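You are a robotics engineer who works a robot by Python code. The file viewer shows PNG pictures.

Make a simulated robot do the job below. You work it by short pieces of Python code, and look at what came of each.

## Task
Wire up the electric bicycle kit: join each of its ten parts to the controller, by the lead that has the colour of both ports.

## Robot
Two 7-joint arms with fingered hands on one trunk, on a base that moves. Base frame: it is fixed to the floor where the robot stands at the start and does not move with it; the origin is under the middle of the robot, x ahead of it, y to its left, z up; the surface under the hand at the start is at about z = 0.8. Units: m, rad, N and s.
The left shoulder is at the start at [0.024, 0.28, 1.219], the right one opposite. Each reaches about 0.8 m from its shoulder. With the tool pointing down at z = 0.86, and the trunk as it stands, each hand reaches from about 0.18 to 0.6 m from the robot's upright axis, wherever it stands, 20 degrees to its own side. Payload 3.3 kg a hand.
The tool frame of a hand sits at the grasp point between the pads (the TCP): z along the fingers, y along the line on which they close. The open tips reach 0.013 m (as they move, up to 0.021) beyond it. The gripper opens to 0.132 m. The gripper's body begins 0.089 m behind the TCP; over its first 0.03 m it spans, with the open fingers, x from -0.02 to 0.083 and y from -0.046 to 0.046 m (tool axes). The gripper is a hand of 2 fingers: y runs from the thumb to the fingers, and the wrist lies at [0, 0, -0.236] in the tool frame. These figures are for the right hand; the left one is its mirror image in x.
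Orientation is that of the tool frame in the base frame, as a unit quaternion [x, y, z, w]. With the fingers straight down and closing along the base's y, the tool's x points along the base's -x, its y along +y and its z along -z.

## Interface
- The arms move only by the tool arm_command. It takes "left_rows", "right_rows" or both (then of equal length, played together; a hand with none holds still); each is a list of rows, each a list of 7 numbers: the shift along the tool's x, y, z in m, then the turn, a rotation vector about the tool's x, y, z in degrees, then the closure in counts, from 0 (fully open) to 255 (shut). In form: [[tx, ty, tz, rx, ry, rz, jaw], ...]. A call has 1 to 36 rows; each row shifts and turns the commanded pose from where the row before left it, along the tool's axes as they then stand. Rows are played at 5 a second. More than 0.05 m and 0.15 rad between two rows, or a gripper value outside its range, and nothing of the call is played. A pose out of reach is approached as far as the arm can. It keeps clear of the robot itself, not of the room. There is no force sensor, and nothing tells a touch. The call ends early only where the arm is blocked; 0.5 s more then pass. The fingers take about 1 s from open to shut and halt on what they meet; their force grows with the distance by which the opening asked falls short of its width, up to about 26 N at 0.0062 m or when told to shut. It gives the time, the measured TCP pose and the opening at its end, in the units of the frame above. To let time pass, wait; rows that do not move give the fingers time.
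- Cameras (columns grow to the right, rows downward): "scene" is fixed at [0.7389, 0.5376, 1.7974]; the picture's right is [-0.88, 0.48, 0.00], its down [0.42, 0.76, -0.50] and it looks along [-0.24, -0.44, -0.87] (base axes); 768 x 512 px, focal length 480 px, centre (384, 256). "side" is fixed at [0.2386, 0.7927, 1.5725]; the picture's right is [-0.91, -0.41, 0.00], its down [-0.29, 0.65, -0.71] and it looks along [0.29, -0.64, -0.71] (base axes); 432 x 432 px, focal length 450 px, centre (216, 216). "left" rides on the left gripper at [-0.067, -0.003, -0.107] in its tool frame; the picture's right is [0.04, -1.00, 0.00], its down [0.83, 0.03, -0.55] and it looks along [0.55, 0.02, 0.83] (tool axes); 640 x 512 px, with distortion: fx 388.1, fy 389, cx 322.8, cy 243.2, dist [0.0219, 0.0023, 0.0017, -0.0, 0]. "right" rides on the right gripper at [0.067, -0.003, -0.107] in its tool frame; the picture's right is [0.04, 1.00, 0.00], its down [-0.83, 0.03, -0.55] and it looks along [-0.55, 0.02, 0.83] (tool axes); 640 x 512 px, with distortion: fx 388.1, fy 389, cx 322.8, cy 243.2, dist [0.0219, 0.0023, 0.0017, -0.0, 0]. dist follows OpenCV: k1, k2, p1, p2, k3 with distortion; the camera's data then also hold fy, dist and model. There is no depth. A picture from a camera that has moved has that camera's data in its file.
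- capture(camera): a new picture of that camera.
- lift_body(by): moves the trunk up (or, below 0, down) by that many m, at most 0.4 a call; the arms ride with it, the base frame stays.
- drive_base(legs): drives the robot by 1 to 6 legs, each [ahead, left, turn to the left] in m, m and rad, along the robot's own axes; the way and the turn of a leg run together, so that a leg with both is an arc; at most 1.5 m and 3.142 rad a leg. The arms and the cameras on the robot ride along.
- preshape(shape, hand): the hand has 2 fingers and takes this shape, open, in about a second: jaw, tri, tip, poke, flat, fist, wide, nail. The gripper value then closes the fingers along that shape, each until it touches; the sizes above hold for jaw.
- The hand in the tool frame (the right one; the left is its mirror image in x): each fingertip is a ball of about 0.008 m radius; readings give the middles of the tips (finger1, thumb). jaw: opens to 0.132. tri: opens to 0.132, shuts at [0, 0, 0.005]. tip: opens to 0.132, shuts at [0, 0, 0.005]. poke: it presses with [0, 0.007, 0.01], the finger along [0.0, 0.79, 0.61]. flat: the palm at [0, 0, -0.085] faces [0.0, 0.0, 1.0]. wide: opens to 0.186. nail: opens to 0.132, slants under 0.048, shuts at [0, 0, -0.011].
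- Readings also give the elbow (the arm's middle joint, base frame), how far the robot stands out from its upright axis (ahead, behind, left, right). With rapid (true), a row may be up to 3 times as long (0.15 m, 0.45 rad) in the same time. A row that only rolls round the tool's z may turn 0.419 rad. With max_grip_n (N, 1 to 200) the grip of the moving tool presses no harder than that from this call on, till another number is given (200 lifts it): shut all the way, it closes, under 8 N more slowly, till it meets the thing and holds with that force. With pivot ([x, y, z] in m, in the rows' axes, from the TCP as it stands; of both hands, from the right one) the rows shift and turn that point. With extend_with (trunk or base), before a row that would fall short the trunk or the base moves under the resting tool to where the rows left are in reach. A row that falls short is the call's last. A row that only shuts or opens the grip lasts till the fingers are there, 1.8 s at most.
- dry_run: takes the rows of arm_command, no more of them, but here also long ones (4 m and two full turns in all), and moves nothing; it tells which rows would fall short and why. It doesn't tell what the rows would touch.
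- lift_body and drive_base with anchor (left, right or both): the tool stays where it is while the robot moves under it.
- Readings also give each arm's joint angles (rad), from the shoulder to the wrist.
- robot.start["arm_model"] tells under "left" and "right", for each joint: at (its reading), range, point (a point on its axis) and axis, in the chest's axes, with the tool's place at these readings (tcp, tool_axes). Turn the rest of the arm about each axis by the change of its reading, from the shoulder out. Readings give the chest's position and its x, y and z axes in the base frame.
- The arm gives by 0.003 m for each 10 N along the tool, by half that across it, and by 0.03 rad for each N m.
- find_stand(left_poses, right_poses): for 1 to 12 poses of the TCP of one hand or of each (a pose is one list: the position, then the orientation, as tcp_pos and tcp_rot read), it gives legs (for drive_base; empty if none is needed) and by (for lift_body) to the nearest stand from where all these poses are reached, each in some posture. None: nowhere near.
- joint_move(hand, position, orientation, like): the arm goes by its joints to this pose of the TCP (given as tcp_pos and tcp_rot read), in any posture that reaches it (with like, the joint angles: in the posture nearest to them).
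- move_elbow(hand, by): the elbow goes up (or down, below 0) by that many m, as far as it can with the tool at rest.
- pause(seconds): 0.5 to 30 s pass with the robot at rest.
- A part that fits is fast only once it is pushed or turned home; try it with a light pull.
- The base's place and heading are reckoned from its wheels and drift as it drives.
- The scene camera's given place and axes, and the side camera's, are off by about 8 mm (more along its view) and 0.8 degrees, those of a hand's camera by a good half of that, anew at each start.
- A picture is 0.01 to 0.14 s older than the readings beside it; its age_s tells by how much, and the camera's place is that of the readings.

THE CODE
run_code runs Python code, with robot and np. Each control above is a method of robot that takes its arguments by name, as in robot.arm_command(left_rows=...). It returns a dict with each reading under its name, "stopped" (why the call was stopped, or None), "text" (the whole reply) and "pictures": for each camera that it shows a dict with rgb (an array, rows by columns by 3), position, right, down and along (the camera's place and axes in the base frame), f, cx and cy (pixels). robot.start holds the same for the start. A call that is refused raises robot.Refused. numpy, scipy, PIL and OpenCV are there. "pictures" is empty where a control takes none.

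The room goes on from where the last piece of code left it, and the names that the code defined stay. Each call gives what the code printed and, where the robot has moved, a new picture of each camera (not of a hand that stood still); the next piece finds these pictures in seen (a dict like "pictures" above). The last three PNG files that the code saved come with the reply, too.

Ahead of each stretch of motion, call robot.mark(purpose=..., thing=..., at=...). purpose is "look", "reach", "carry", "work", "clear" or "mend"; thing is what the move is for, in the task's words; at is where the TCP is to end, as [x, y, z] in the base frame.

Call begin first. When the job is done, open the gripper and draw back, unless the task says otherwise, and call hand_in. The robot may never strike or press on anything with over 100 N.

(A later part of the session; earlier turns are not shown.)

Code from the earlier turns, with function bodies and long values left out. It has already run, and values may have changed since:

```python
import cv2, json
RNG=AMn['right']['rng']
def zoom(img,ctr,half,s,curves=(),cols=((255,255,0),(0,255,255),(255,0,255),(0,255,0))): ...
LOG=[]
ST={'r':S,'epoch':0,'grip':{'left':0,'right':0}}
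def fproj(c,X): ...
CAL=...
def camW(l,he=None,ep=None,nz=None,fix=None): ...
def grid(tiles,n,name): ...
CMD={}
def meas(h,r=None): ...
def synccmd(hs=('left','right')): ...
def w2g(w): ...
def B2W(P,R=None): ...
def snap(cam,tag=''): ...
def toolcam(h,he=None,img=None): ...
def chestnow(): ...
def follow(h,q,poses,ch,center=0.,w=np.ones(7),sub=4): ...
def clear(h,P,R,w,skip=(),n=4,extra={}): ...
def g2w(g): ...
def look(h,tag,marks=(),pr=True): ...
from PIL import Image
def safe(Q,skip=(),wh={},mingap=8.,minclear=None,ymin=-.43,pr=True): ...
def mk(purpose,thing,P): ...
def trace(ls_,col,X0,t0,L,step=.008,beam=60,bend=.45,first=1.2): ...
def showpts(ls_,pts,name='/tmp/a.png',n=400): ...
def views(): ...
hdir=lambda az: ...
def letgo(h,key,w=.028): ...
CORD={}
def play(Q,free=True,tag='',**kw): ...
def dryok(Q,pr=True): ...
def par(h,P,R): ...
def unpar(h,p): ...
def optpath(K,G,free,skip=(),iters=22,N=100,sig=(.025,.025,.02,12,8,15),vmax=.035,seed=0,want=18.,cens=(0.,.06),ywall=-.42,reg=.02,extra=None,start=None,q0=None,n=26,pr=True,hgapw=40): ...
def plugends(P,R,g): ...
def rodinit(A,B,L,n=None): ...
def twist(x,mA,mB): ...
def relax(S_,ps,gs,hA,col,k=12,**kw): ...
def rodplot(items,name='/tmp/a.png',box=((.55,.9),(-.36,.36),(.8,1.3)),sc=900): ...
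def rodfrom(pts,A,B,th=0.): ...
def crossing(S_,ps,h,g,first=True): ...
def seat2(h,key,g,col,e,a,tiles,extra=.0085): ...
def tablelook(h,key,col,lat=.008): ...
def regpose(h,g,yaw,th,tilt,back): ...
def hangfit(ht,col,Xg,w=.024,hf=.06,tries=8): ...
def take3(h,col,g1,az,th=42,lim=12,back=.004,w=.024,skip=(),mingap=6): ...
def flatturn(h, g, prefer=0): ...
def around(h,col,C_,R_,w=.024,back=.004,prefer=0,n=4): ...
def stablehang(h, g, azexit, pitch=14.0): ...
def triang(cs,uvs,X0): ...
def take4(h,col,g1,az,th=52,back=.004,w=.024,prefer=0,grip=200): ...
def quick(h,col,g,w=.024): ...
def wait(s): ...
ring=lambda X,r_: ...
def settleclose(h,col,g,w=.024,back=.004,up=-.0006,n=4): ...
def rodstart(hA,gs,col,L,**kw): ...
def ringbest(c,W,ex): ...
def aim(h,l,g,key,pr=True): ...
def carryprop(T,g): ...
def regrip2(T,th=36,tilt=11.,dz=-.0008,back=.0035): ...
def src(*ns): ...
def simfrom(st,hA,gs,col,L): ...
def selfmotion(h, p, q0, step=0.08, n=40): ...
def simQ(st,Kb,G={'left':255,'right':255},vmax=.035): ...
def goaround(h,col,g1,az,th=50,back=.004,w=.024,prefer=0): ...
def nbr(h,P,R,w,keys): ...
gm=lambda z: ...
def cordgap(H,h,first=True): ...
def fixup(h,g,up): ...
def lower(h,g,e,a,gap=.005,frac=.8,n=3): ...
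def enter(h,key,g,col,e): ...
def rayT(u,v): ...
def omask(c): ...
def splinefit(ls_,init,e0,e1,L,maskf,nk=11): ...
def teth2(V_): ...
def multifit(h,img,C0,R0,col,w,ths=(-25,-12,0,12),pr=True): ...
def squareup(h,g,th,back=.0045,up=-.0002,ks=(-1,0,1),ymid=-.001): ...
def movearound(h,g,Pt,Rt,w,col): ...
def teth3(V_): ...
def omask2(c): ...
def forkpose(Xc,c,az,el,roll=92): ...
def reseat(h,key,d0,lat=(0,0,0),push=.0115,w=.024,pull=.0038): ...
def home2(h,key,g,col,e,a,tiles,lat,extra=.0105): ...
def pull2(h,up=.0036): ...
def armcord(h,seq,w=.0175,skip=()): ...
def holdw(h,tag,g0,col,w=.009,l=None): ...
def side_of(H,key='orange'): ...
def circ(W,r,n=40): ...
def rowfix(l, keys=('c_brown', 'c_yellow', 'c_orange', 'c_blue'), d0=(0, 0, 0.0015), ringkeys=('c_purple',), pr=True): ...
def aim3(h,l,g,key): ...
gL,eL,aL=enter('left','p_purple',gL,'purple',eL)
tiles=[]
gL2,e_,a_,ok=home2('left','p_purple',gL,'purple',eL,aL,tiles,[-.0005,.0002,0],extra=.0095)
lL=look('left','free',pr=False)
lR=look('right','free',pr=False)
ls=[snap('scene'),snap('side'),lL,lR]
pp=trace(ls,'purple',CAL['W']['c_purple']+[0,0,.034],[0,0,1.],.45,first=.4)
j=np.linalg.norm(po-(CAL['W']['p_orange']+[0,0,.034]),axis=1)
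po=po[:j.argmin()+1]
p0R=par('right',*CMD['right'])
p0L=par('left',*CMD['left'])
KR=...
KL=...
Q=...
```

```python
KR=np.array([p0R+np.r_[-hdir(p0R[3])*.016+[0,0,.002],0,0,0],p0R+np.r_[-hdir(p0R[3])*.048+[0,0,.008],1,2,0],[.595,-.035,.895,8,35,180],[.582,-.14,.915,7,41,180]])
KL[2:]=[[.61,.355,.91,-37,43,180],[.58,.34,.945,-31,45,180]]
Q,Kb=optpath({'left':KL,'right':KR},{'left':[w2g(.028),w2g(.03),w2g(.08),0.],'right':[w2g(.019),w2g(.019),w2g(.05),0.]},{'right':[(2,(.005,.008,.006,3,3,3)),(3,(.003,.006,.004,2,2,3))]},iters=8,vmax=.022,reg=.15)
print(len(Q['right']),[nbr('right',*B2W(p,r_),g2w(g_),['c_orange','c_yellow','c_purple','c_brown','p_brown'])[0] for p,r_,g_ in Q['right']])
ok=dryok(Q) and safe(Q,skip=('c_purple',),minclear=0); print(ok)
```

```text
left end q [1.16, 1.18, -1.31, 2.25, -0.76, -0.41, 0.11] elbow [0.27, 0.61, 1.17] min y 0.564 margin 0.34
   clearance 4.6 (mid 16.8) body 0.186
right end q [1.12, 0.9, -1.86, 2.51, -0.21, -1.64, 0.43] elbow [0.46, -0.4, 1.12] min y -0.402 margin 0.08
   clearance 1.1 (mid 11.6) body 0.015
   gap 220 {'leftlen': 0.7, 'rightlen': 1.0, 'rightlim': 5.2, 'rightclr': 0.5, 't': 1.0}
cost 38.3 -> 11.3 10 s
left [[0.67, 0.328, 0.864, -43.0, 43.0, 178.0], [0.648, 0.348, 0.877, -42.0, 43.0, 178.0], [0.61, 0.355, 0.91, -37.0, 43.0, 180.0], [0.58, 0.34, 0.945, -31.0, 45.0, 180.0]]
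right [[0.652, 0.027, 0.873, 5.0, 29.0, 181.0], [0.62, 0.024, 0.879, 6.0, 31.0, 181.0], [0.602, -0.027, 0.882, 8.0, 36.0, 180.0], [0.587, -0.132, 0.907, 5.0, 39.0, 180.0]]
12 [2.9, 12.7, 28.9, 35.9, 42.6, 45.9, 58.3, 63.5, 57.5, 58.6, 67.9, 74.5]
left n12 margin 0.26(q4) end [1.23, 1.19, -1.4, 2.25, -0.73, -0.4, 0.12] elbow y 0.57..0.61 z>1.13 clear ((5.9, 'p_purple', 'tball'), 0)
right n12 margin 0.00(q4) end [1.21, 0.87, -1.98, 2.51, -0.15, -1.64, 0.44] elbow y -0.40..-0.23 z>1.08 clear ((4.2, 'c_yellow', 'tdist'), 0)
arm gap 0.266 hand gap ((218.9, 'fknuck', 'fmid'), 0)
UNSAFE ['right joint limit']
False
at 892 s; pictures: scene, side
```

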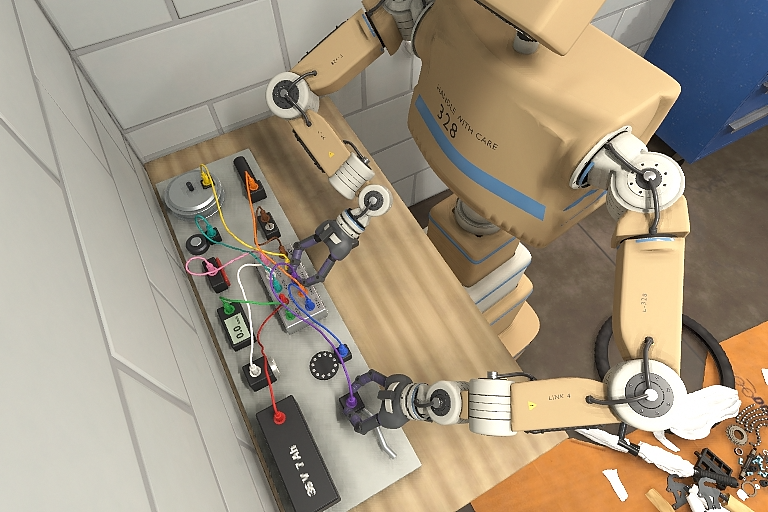

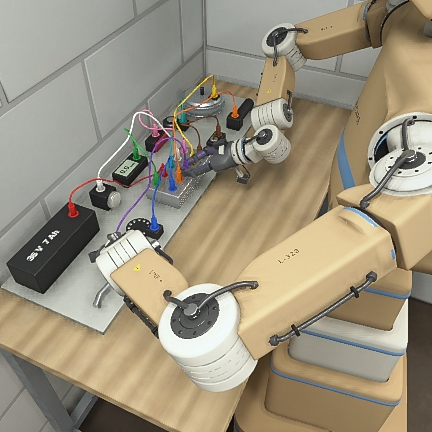

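```python
import itertools
q0=np.array(ST['r']['right_joint angles']); ch=chestnow(); out=[]; tcam=toolcam('right')
for x,y,z,az,el in itertools.product((.57,.585,.60),(-.06,-.09,-.12),(.865,.885),(0,10,20),(38,46,54)):
    P,R=unpar('right',[x,y,z,az,el,180]); o=follow('right',q0,[(P,R)]*3,ch)[-1]; m=np.minimum(o[:7]-RNG[:,0],RNG[:,1]-o[:7]).min()
    if m>.12 and o[7]<.002 and o[9]>-.40:
        vis=[k for k in ('p_pink','p_teal','p_yellow','p_brown','p_orange') if (lambda u:8<u[0]<632 and 8<u[1]<500)(fproj(tcam,(R.T@(CAL['W'][k]-P))[None])[0])]
        out.append((len(vis),-x,round(m,2),(x,y,z,az,el),round(float((P+R@tcam['position'])[2]),3),clear('right',P,R,.132,n=1)[0][:2]))
for o in sorted(out,reverse=True)[:12]: print(o)
```

```text
(5, -0.57, np.float64(0.17), (0.57, -0.09, 0.865, 0, 38), 0.875, (53.4, 'table'))
(5, -0.57, np.float64(0.13), (0.57, -0.12, 0.865, 0, 38), 0.875, (53.4, 'table'))
(5, -0.57, np.float64(0.12), (0.57, -0.09, 0.885, 0, 38), 0.895, (65.1, 'ctrl'))
(5, -0.585, np.float64(0.16), (0.585, -0.12, 0.865, 0, 38), 0.875, (44.8, 'ctrl'))
(5, -0.585, np.float64(0.15), (0.585, -0.12, 0.865, 0, 54), 0.909, (46.5, 'ctrl'))
(5, -0.585, np.float64(0.14), (0.585, -0.12, 0.865, 0, 46), 0.893, (45.5, 'ctrl'))
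(5, -0.6, np.float64(0.2), (0.6, -0.12, 0.865, 0, 54), 0.909, (31.6, 'ctrl'))
(5, -0.6, np.float64(0.2), (0.6, -0.12, 0.865, 0, 38), 0.875, (30.1, 'ctrl'))
(5, -0.6, np.float64(0.18), (0.6, -0.12, 0.865, 0, 46), 0.893, (30.7, 'ctrl'))
(5, -0.6, np.float64(0.15), (0.6, -0.12, 0.885, 0, 54), 0.929, (39.2, 'ctrl'))
(5, -0.6, np.float64(0.14), (0.6, -0.12, 0.885, 0, 38), 0.895, (38.7, 'ctrl'))
(5, -0.6, np.float64(0.13), (0.6, -0.12, 0.885, 0, 46), 0.913, (38.9, 'ctrl'))
at 892 s; pictures: none, as the robot has not moved
```

```python
KR=np.array([p0R+np.r_[-hdir(p0R[3])*.016+[0,0,.002],0,0,0],p0R+np.r_[-hdir(p0R[3])*.048+[0,0,.005],1,2,0],[.592,-.02,.876,5,35,180],[.577,-.095,.874,1,41,180]])
Q,Kb=optpath({'left':KL,'right':KR},{'left':[w2g(.028),w2g(.03),w2g(.08),0.],'right':[w2g(.019),w2g(.019),w2g(.05),0.]},{},vmax=.02)
ok=dryok(Q) and safe(Q,skip=('c_purple',),minclear=0); print(ok,len(Q['right']))
if ok:
    mk('clear','purple lead',Kb['right'][-1][:3]); r=play(Q,free=False); wait(1); ls=views()
    for l_,n in ((ls[3],'a'),(ls[2],'b')): Image.fromarray(cv2.resize(l_['c']['rgb'][::-1,::-1],None,fx=2,fy=2,interpolation=cv2.INTER_CUBIC)).save('/tmp/%s.png'%n)
```

```text
left end q [1.17, 1.19, -1.31, 2.25, -0.76, -0.41, 0.11] elbow [0.27, 0.61, 1.17] min y 0.564 margin 0.34
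   clearance 4.3 (mid 12.6) body 0.186
right end q [1.01, 0.68, -1.85, 2.37, -0.1, -1.77, 0.4] elbow [0.48, -0.35, 1.08] min y -0.352 margin 0.20
   clearance 0.9 (mid 10.1) body 0.002
   gap 220 {'leftlen': 0.7, 'leftclr': 0.3, 'rightlen': 0.9, 'rightlim': 3.4, 'rightclr': 1.2, 'rightbody': 2.0, 't': 0.9}
cost 9.3 -> 9.3 0 s
left [[0.67, 0.328, 0.864, -43.0, 43.0, 178.0], [0.648, 0.348, 0.877, -42.0, 43.0, 178.0], [0.61, 0.355, 0.91, -37.0, 43.0, 180.0], [0.58, 0.34, 0.945, -31.0, 45.0, 180.0]]
right [[0.652, 0.027, 0.873, 5.0, 29.0, 181.0], [0.62, 0.024, 0.876, 6.0, 31.0, 181.0], [0.592, -0.02, 0.876, 5.0, 35.0, 180.0], [0.577, -0.095, 0.874, 1.0, 41.0, 180.0]]
left n11 margin 0.26(q4) end [1.23, 1.19, -1.4, 2.25, -0.73, -0.4, 0.12] elbow y 0.57..0.61 z>1.13 clear ((5.7, 'p_purple', 'tball'), 0)
right n11 margin 0.14(q4) end [1.08, 0.67, -1.95, 2.37, -0.02, -1.77, 0.39] elbow y -0.35..-0.23 z>1.08 clear ((3.9, 'c_yellow', 'tdist'), 0)
arm gap 0.266 hand gap ((218.4, 'fknuck', 'fmid'), 0)
True 11
left meas-cmd mm [ 0.4  1.5 -0.8] mrad [ 2.3  0.6 -3.8] w 0.1315 q [1.29, 1.2, -1.46, 2.26, -0.71, -0.4, 0.12]
right meas-cmd mm [ 1.  -2.   0.3] mrad [-0.3 -0.5 -2.2] w 0.1311 q [1.13, 0.65, -2.02, 2.39, 0.03, -1.78, 0.4]
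at 896 s; pictures: scene, right, left, side, a.png, b.png
```

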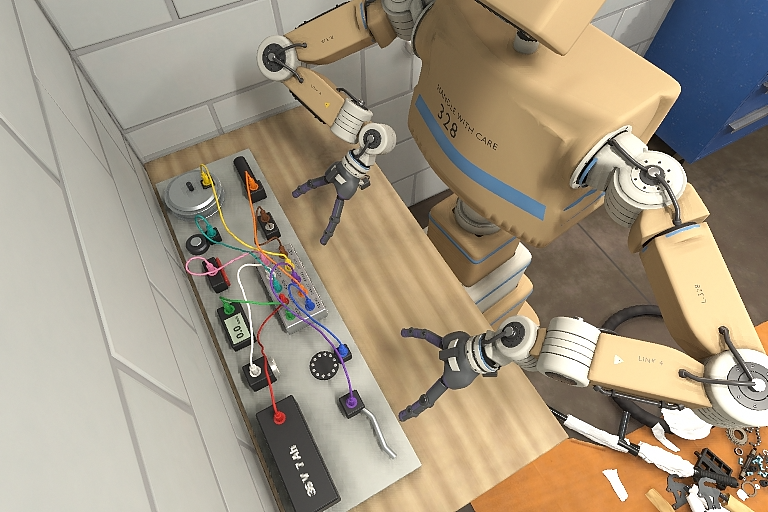

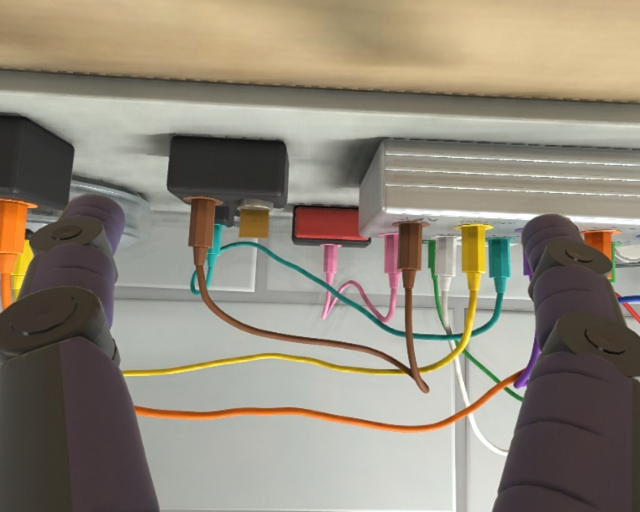

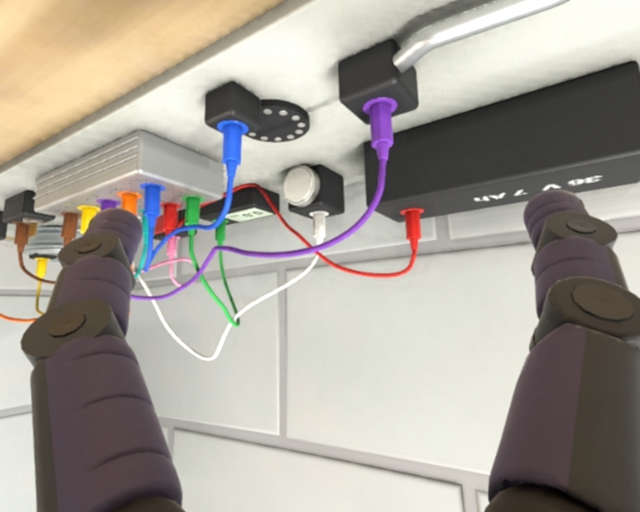

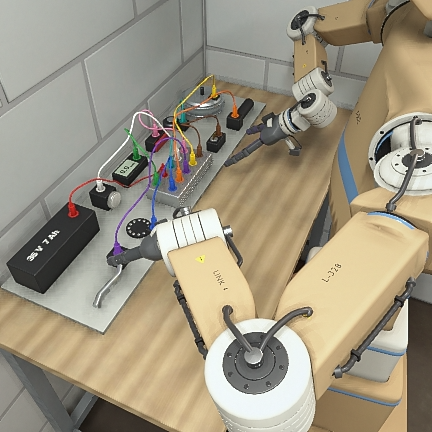

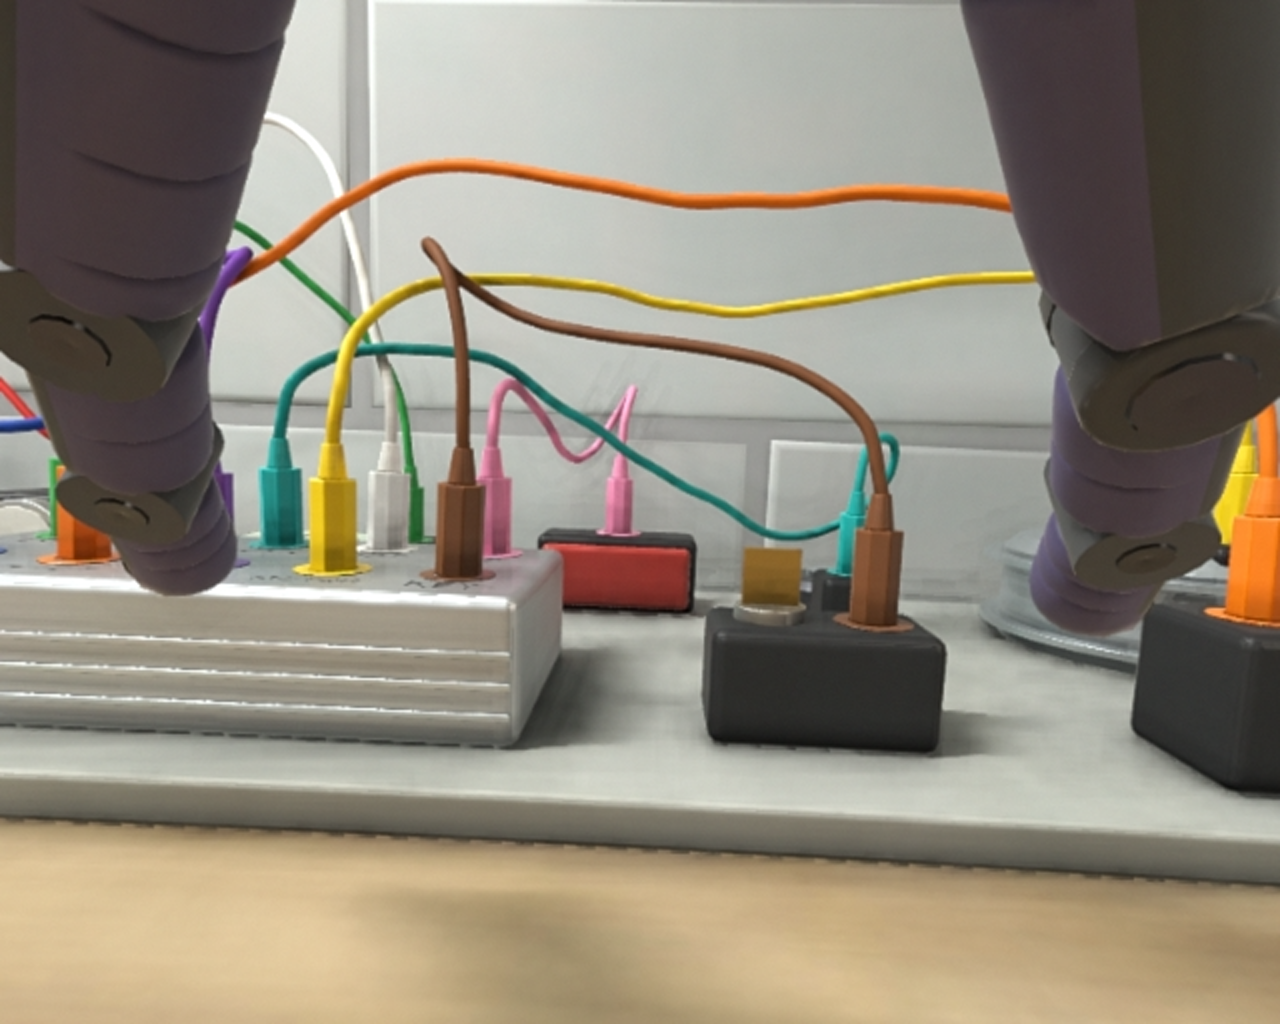

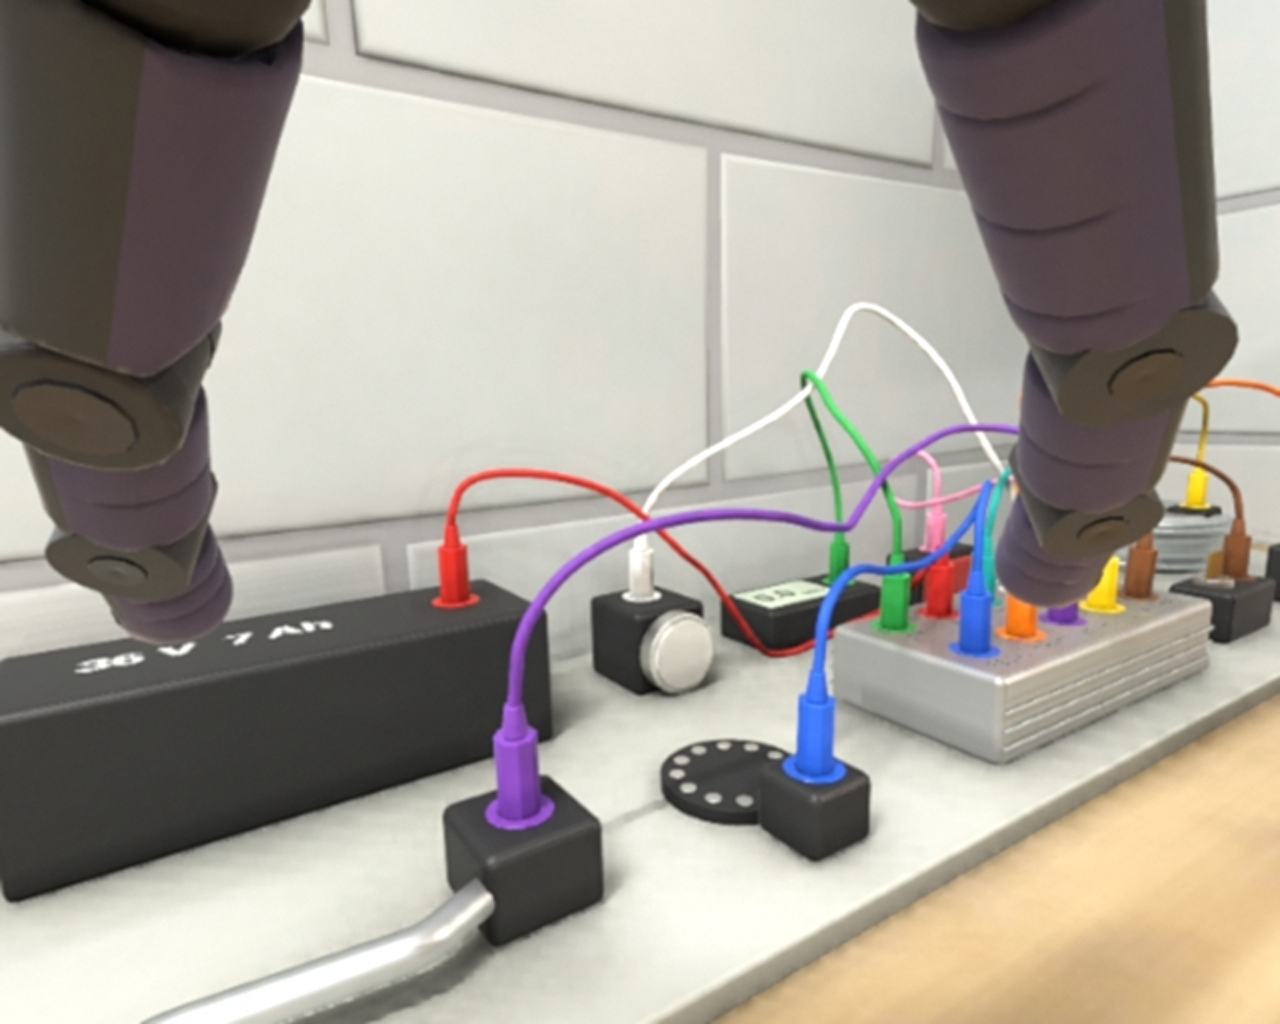

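```python
cams={}
for h_,l_ in (('right',ls[3]),('left',ls[2])):
    im=np.mean([snap(h_)['c']['rgb'].astype(float) for i in range(5)],0).astype(np.uint8); c=camW(l_); c['rgb']=im; cams[h_]=c
cams['rightclose']=camW(lR)
use=dict(c_brown='right',c_yellow='right',c_purple='left',c_orange='right',c_blue='left',c_pink='right',c_white='right',c_teal='right',c_red='left',c_green='left',p_brown='right',p_yellow='left',p_purple='left',p_orange='right',p_blue='left',p_pink='right',p_white='left',p_teal='right',p_red='left',p_green='left')
t=[]
for k,h_ in use.items():
    c=cams[h_]; W=CAL['W'][k]; u=fproj(c,(W+[0,0,.008])[None])[0]; dep=(W-c['position'])@c['along']; hf=.017*388/dep
    M=np.array([[-140/hf,0,140+u[0]*140/hf],[0,-140/hf,140+u[1]*140/hf]]); z=cv2.warpAffine(c['rgb'],M,(280,280),flags=cv2.INTER_CUBIC); z=np.clip((z/255.)**.8*270,0,255).astype(np.uint8).copy()
    cv2.putText(z,k,(4,18),cv2.FONT_HERSHEY_SIMPLEX,.6,(0,0,0),2); t.append(z)
grid(t,5,'/tmp/a.png')
```

```text
at 896 s; pictures: a.png
```

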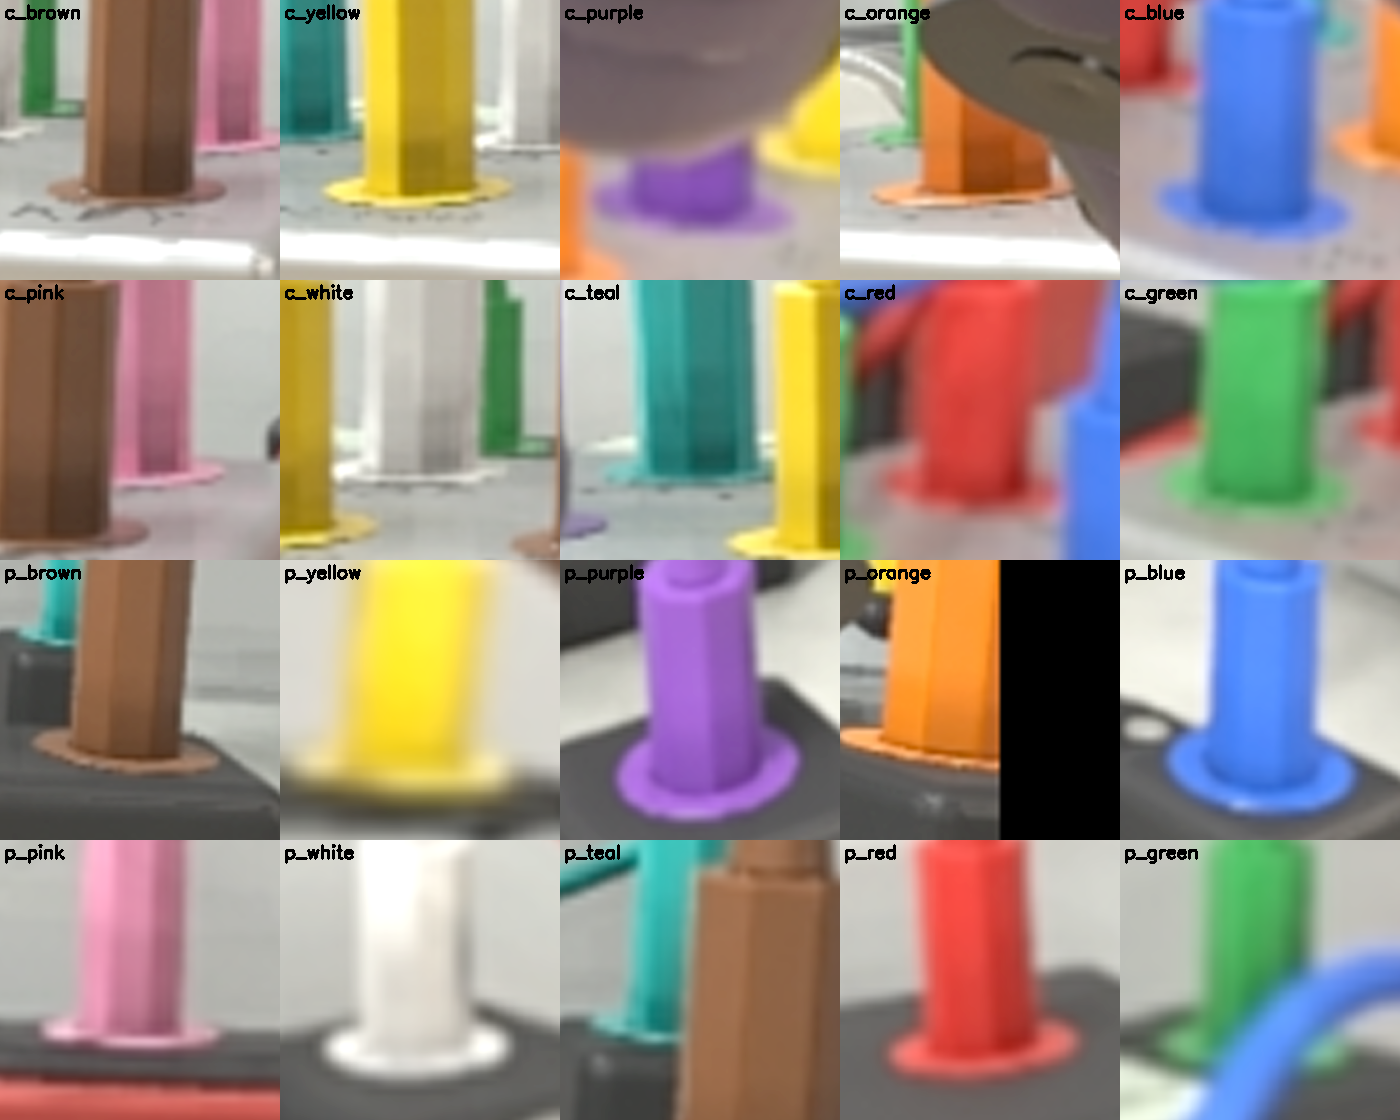

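```python
st_=[e for e in LOG if e['cam']=='scene'][0]['c']['rgb']; now=snap('scene')['c']['rgb']
d=np.abs(cv2.GaussianBlur(st_,(0,0),1).astype(int)-cv2.GaussianBlur(now,(0,0),1).astype(int)).max(2)
Image.fromarray(np.vstack([np.hstack([st_,now]),np.hstack([np.repeat(np.clip(d*4,0,255).astype(np.uint8)[...,None],3,2),np.zeros_like(now)])])).save('/tmp/a.png')
for h_ in ('left','right'): print(h_,ST['r'][h_+'_width'],clear(h_,*B2W(*meas(h_)),.13,n=2))
```

```text
left 0.1315 [(102.1, 'p_purple.cord', 'tnail'), (110.0, 'p_purple.rel', 'tnail')]
right 0.1319 [(54.8, 'ctrl', 'fnail'), (60.6, 'plate', 'tnail')]
at 896 s; pictures: a.png
```

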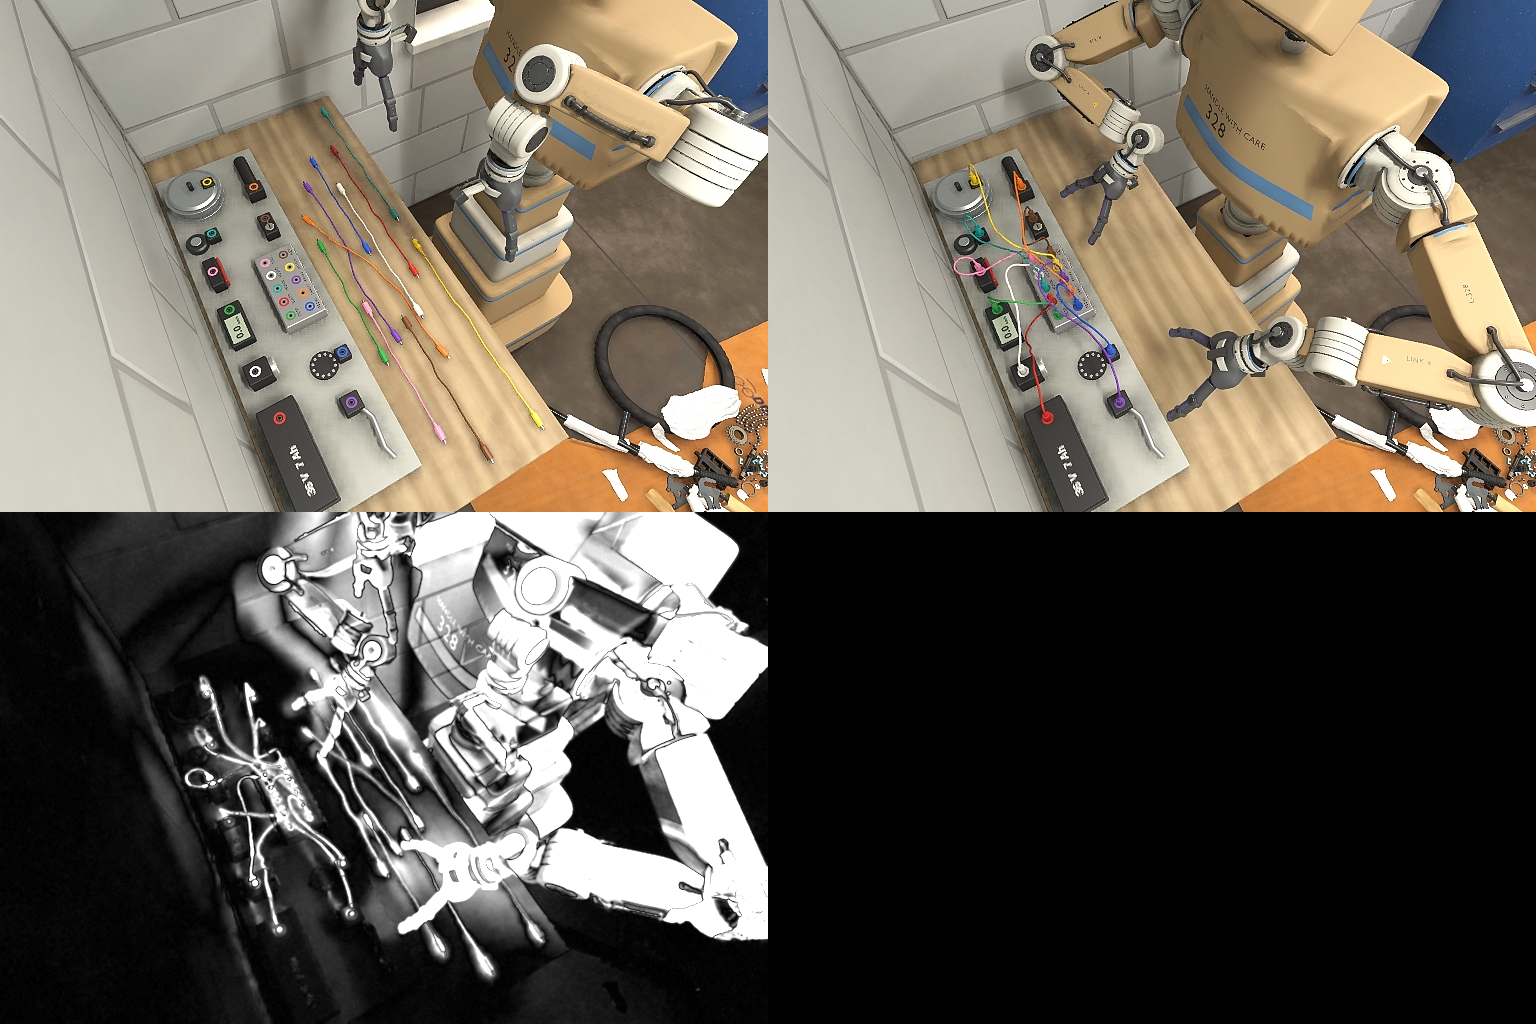

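Request:
hand_in()

```text
Handed in.
```

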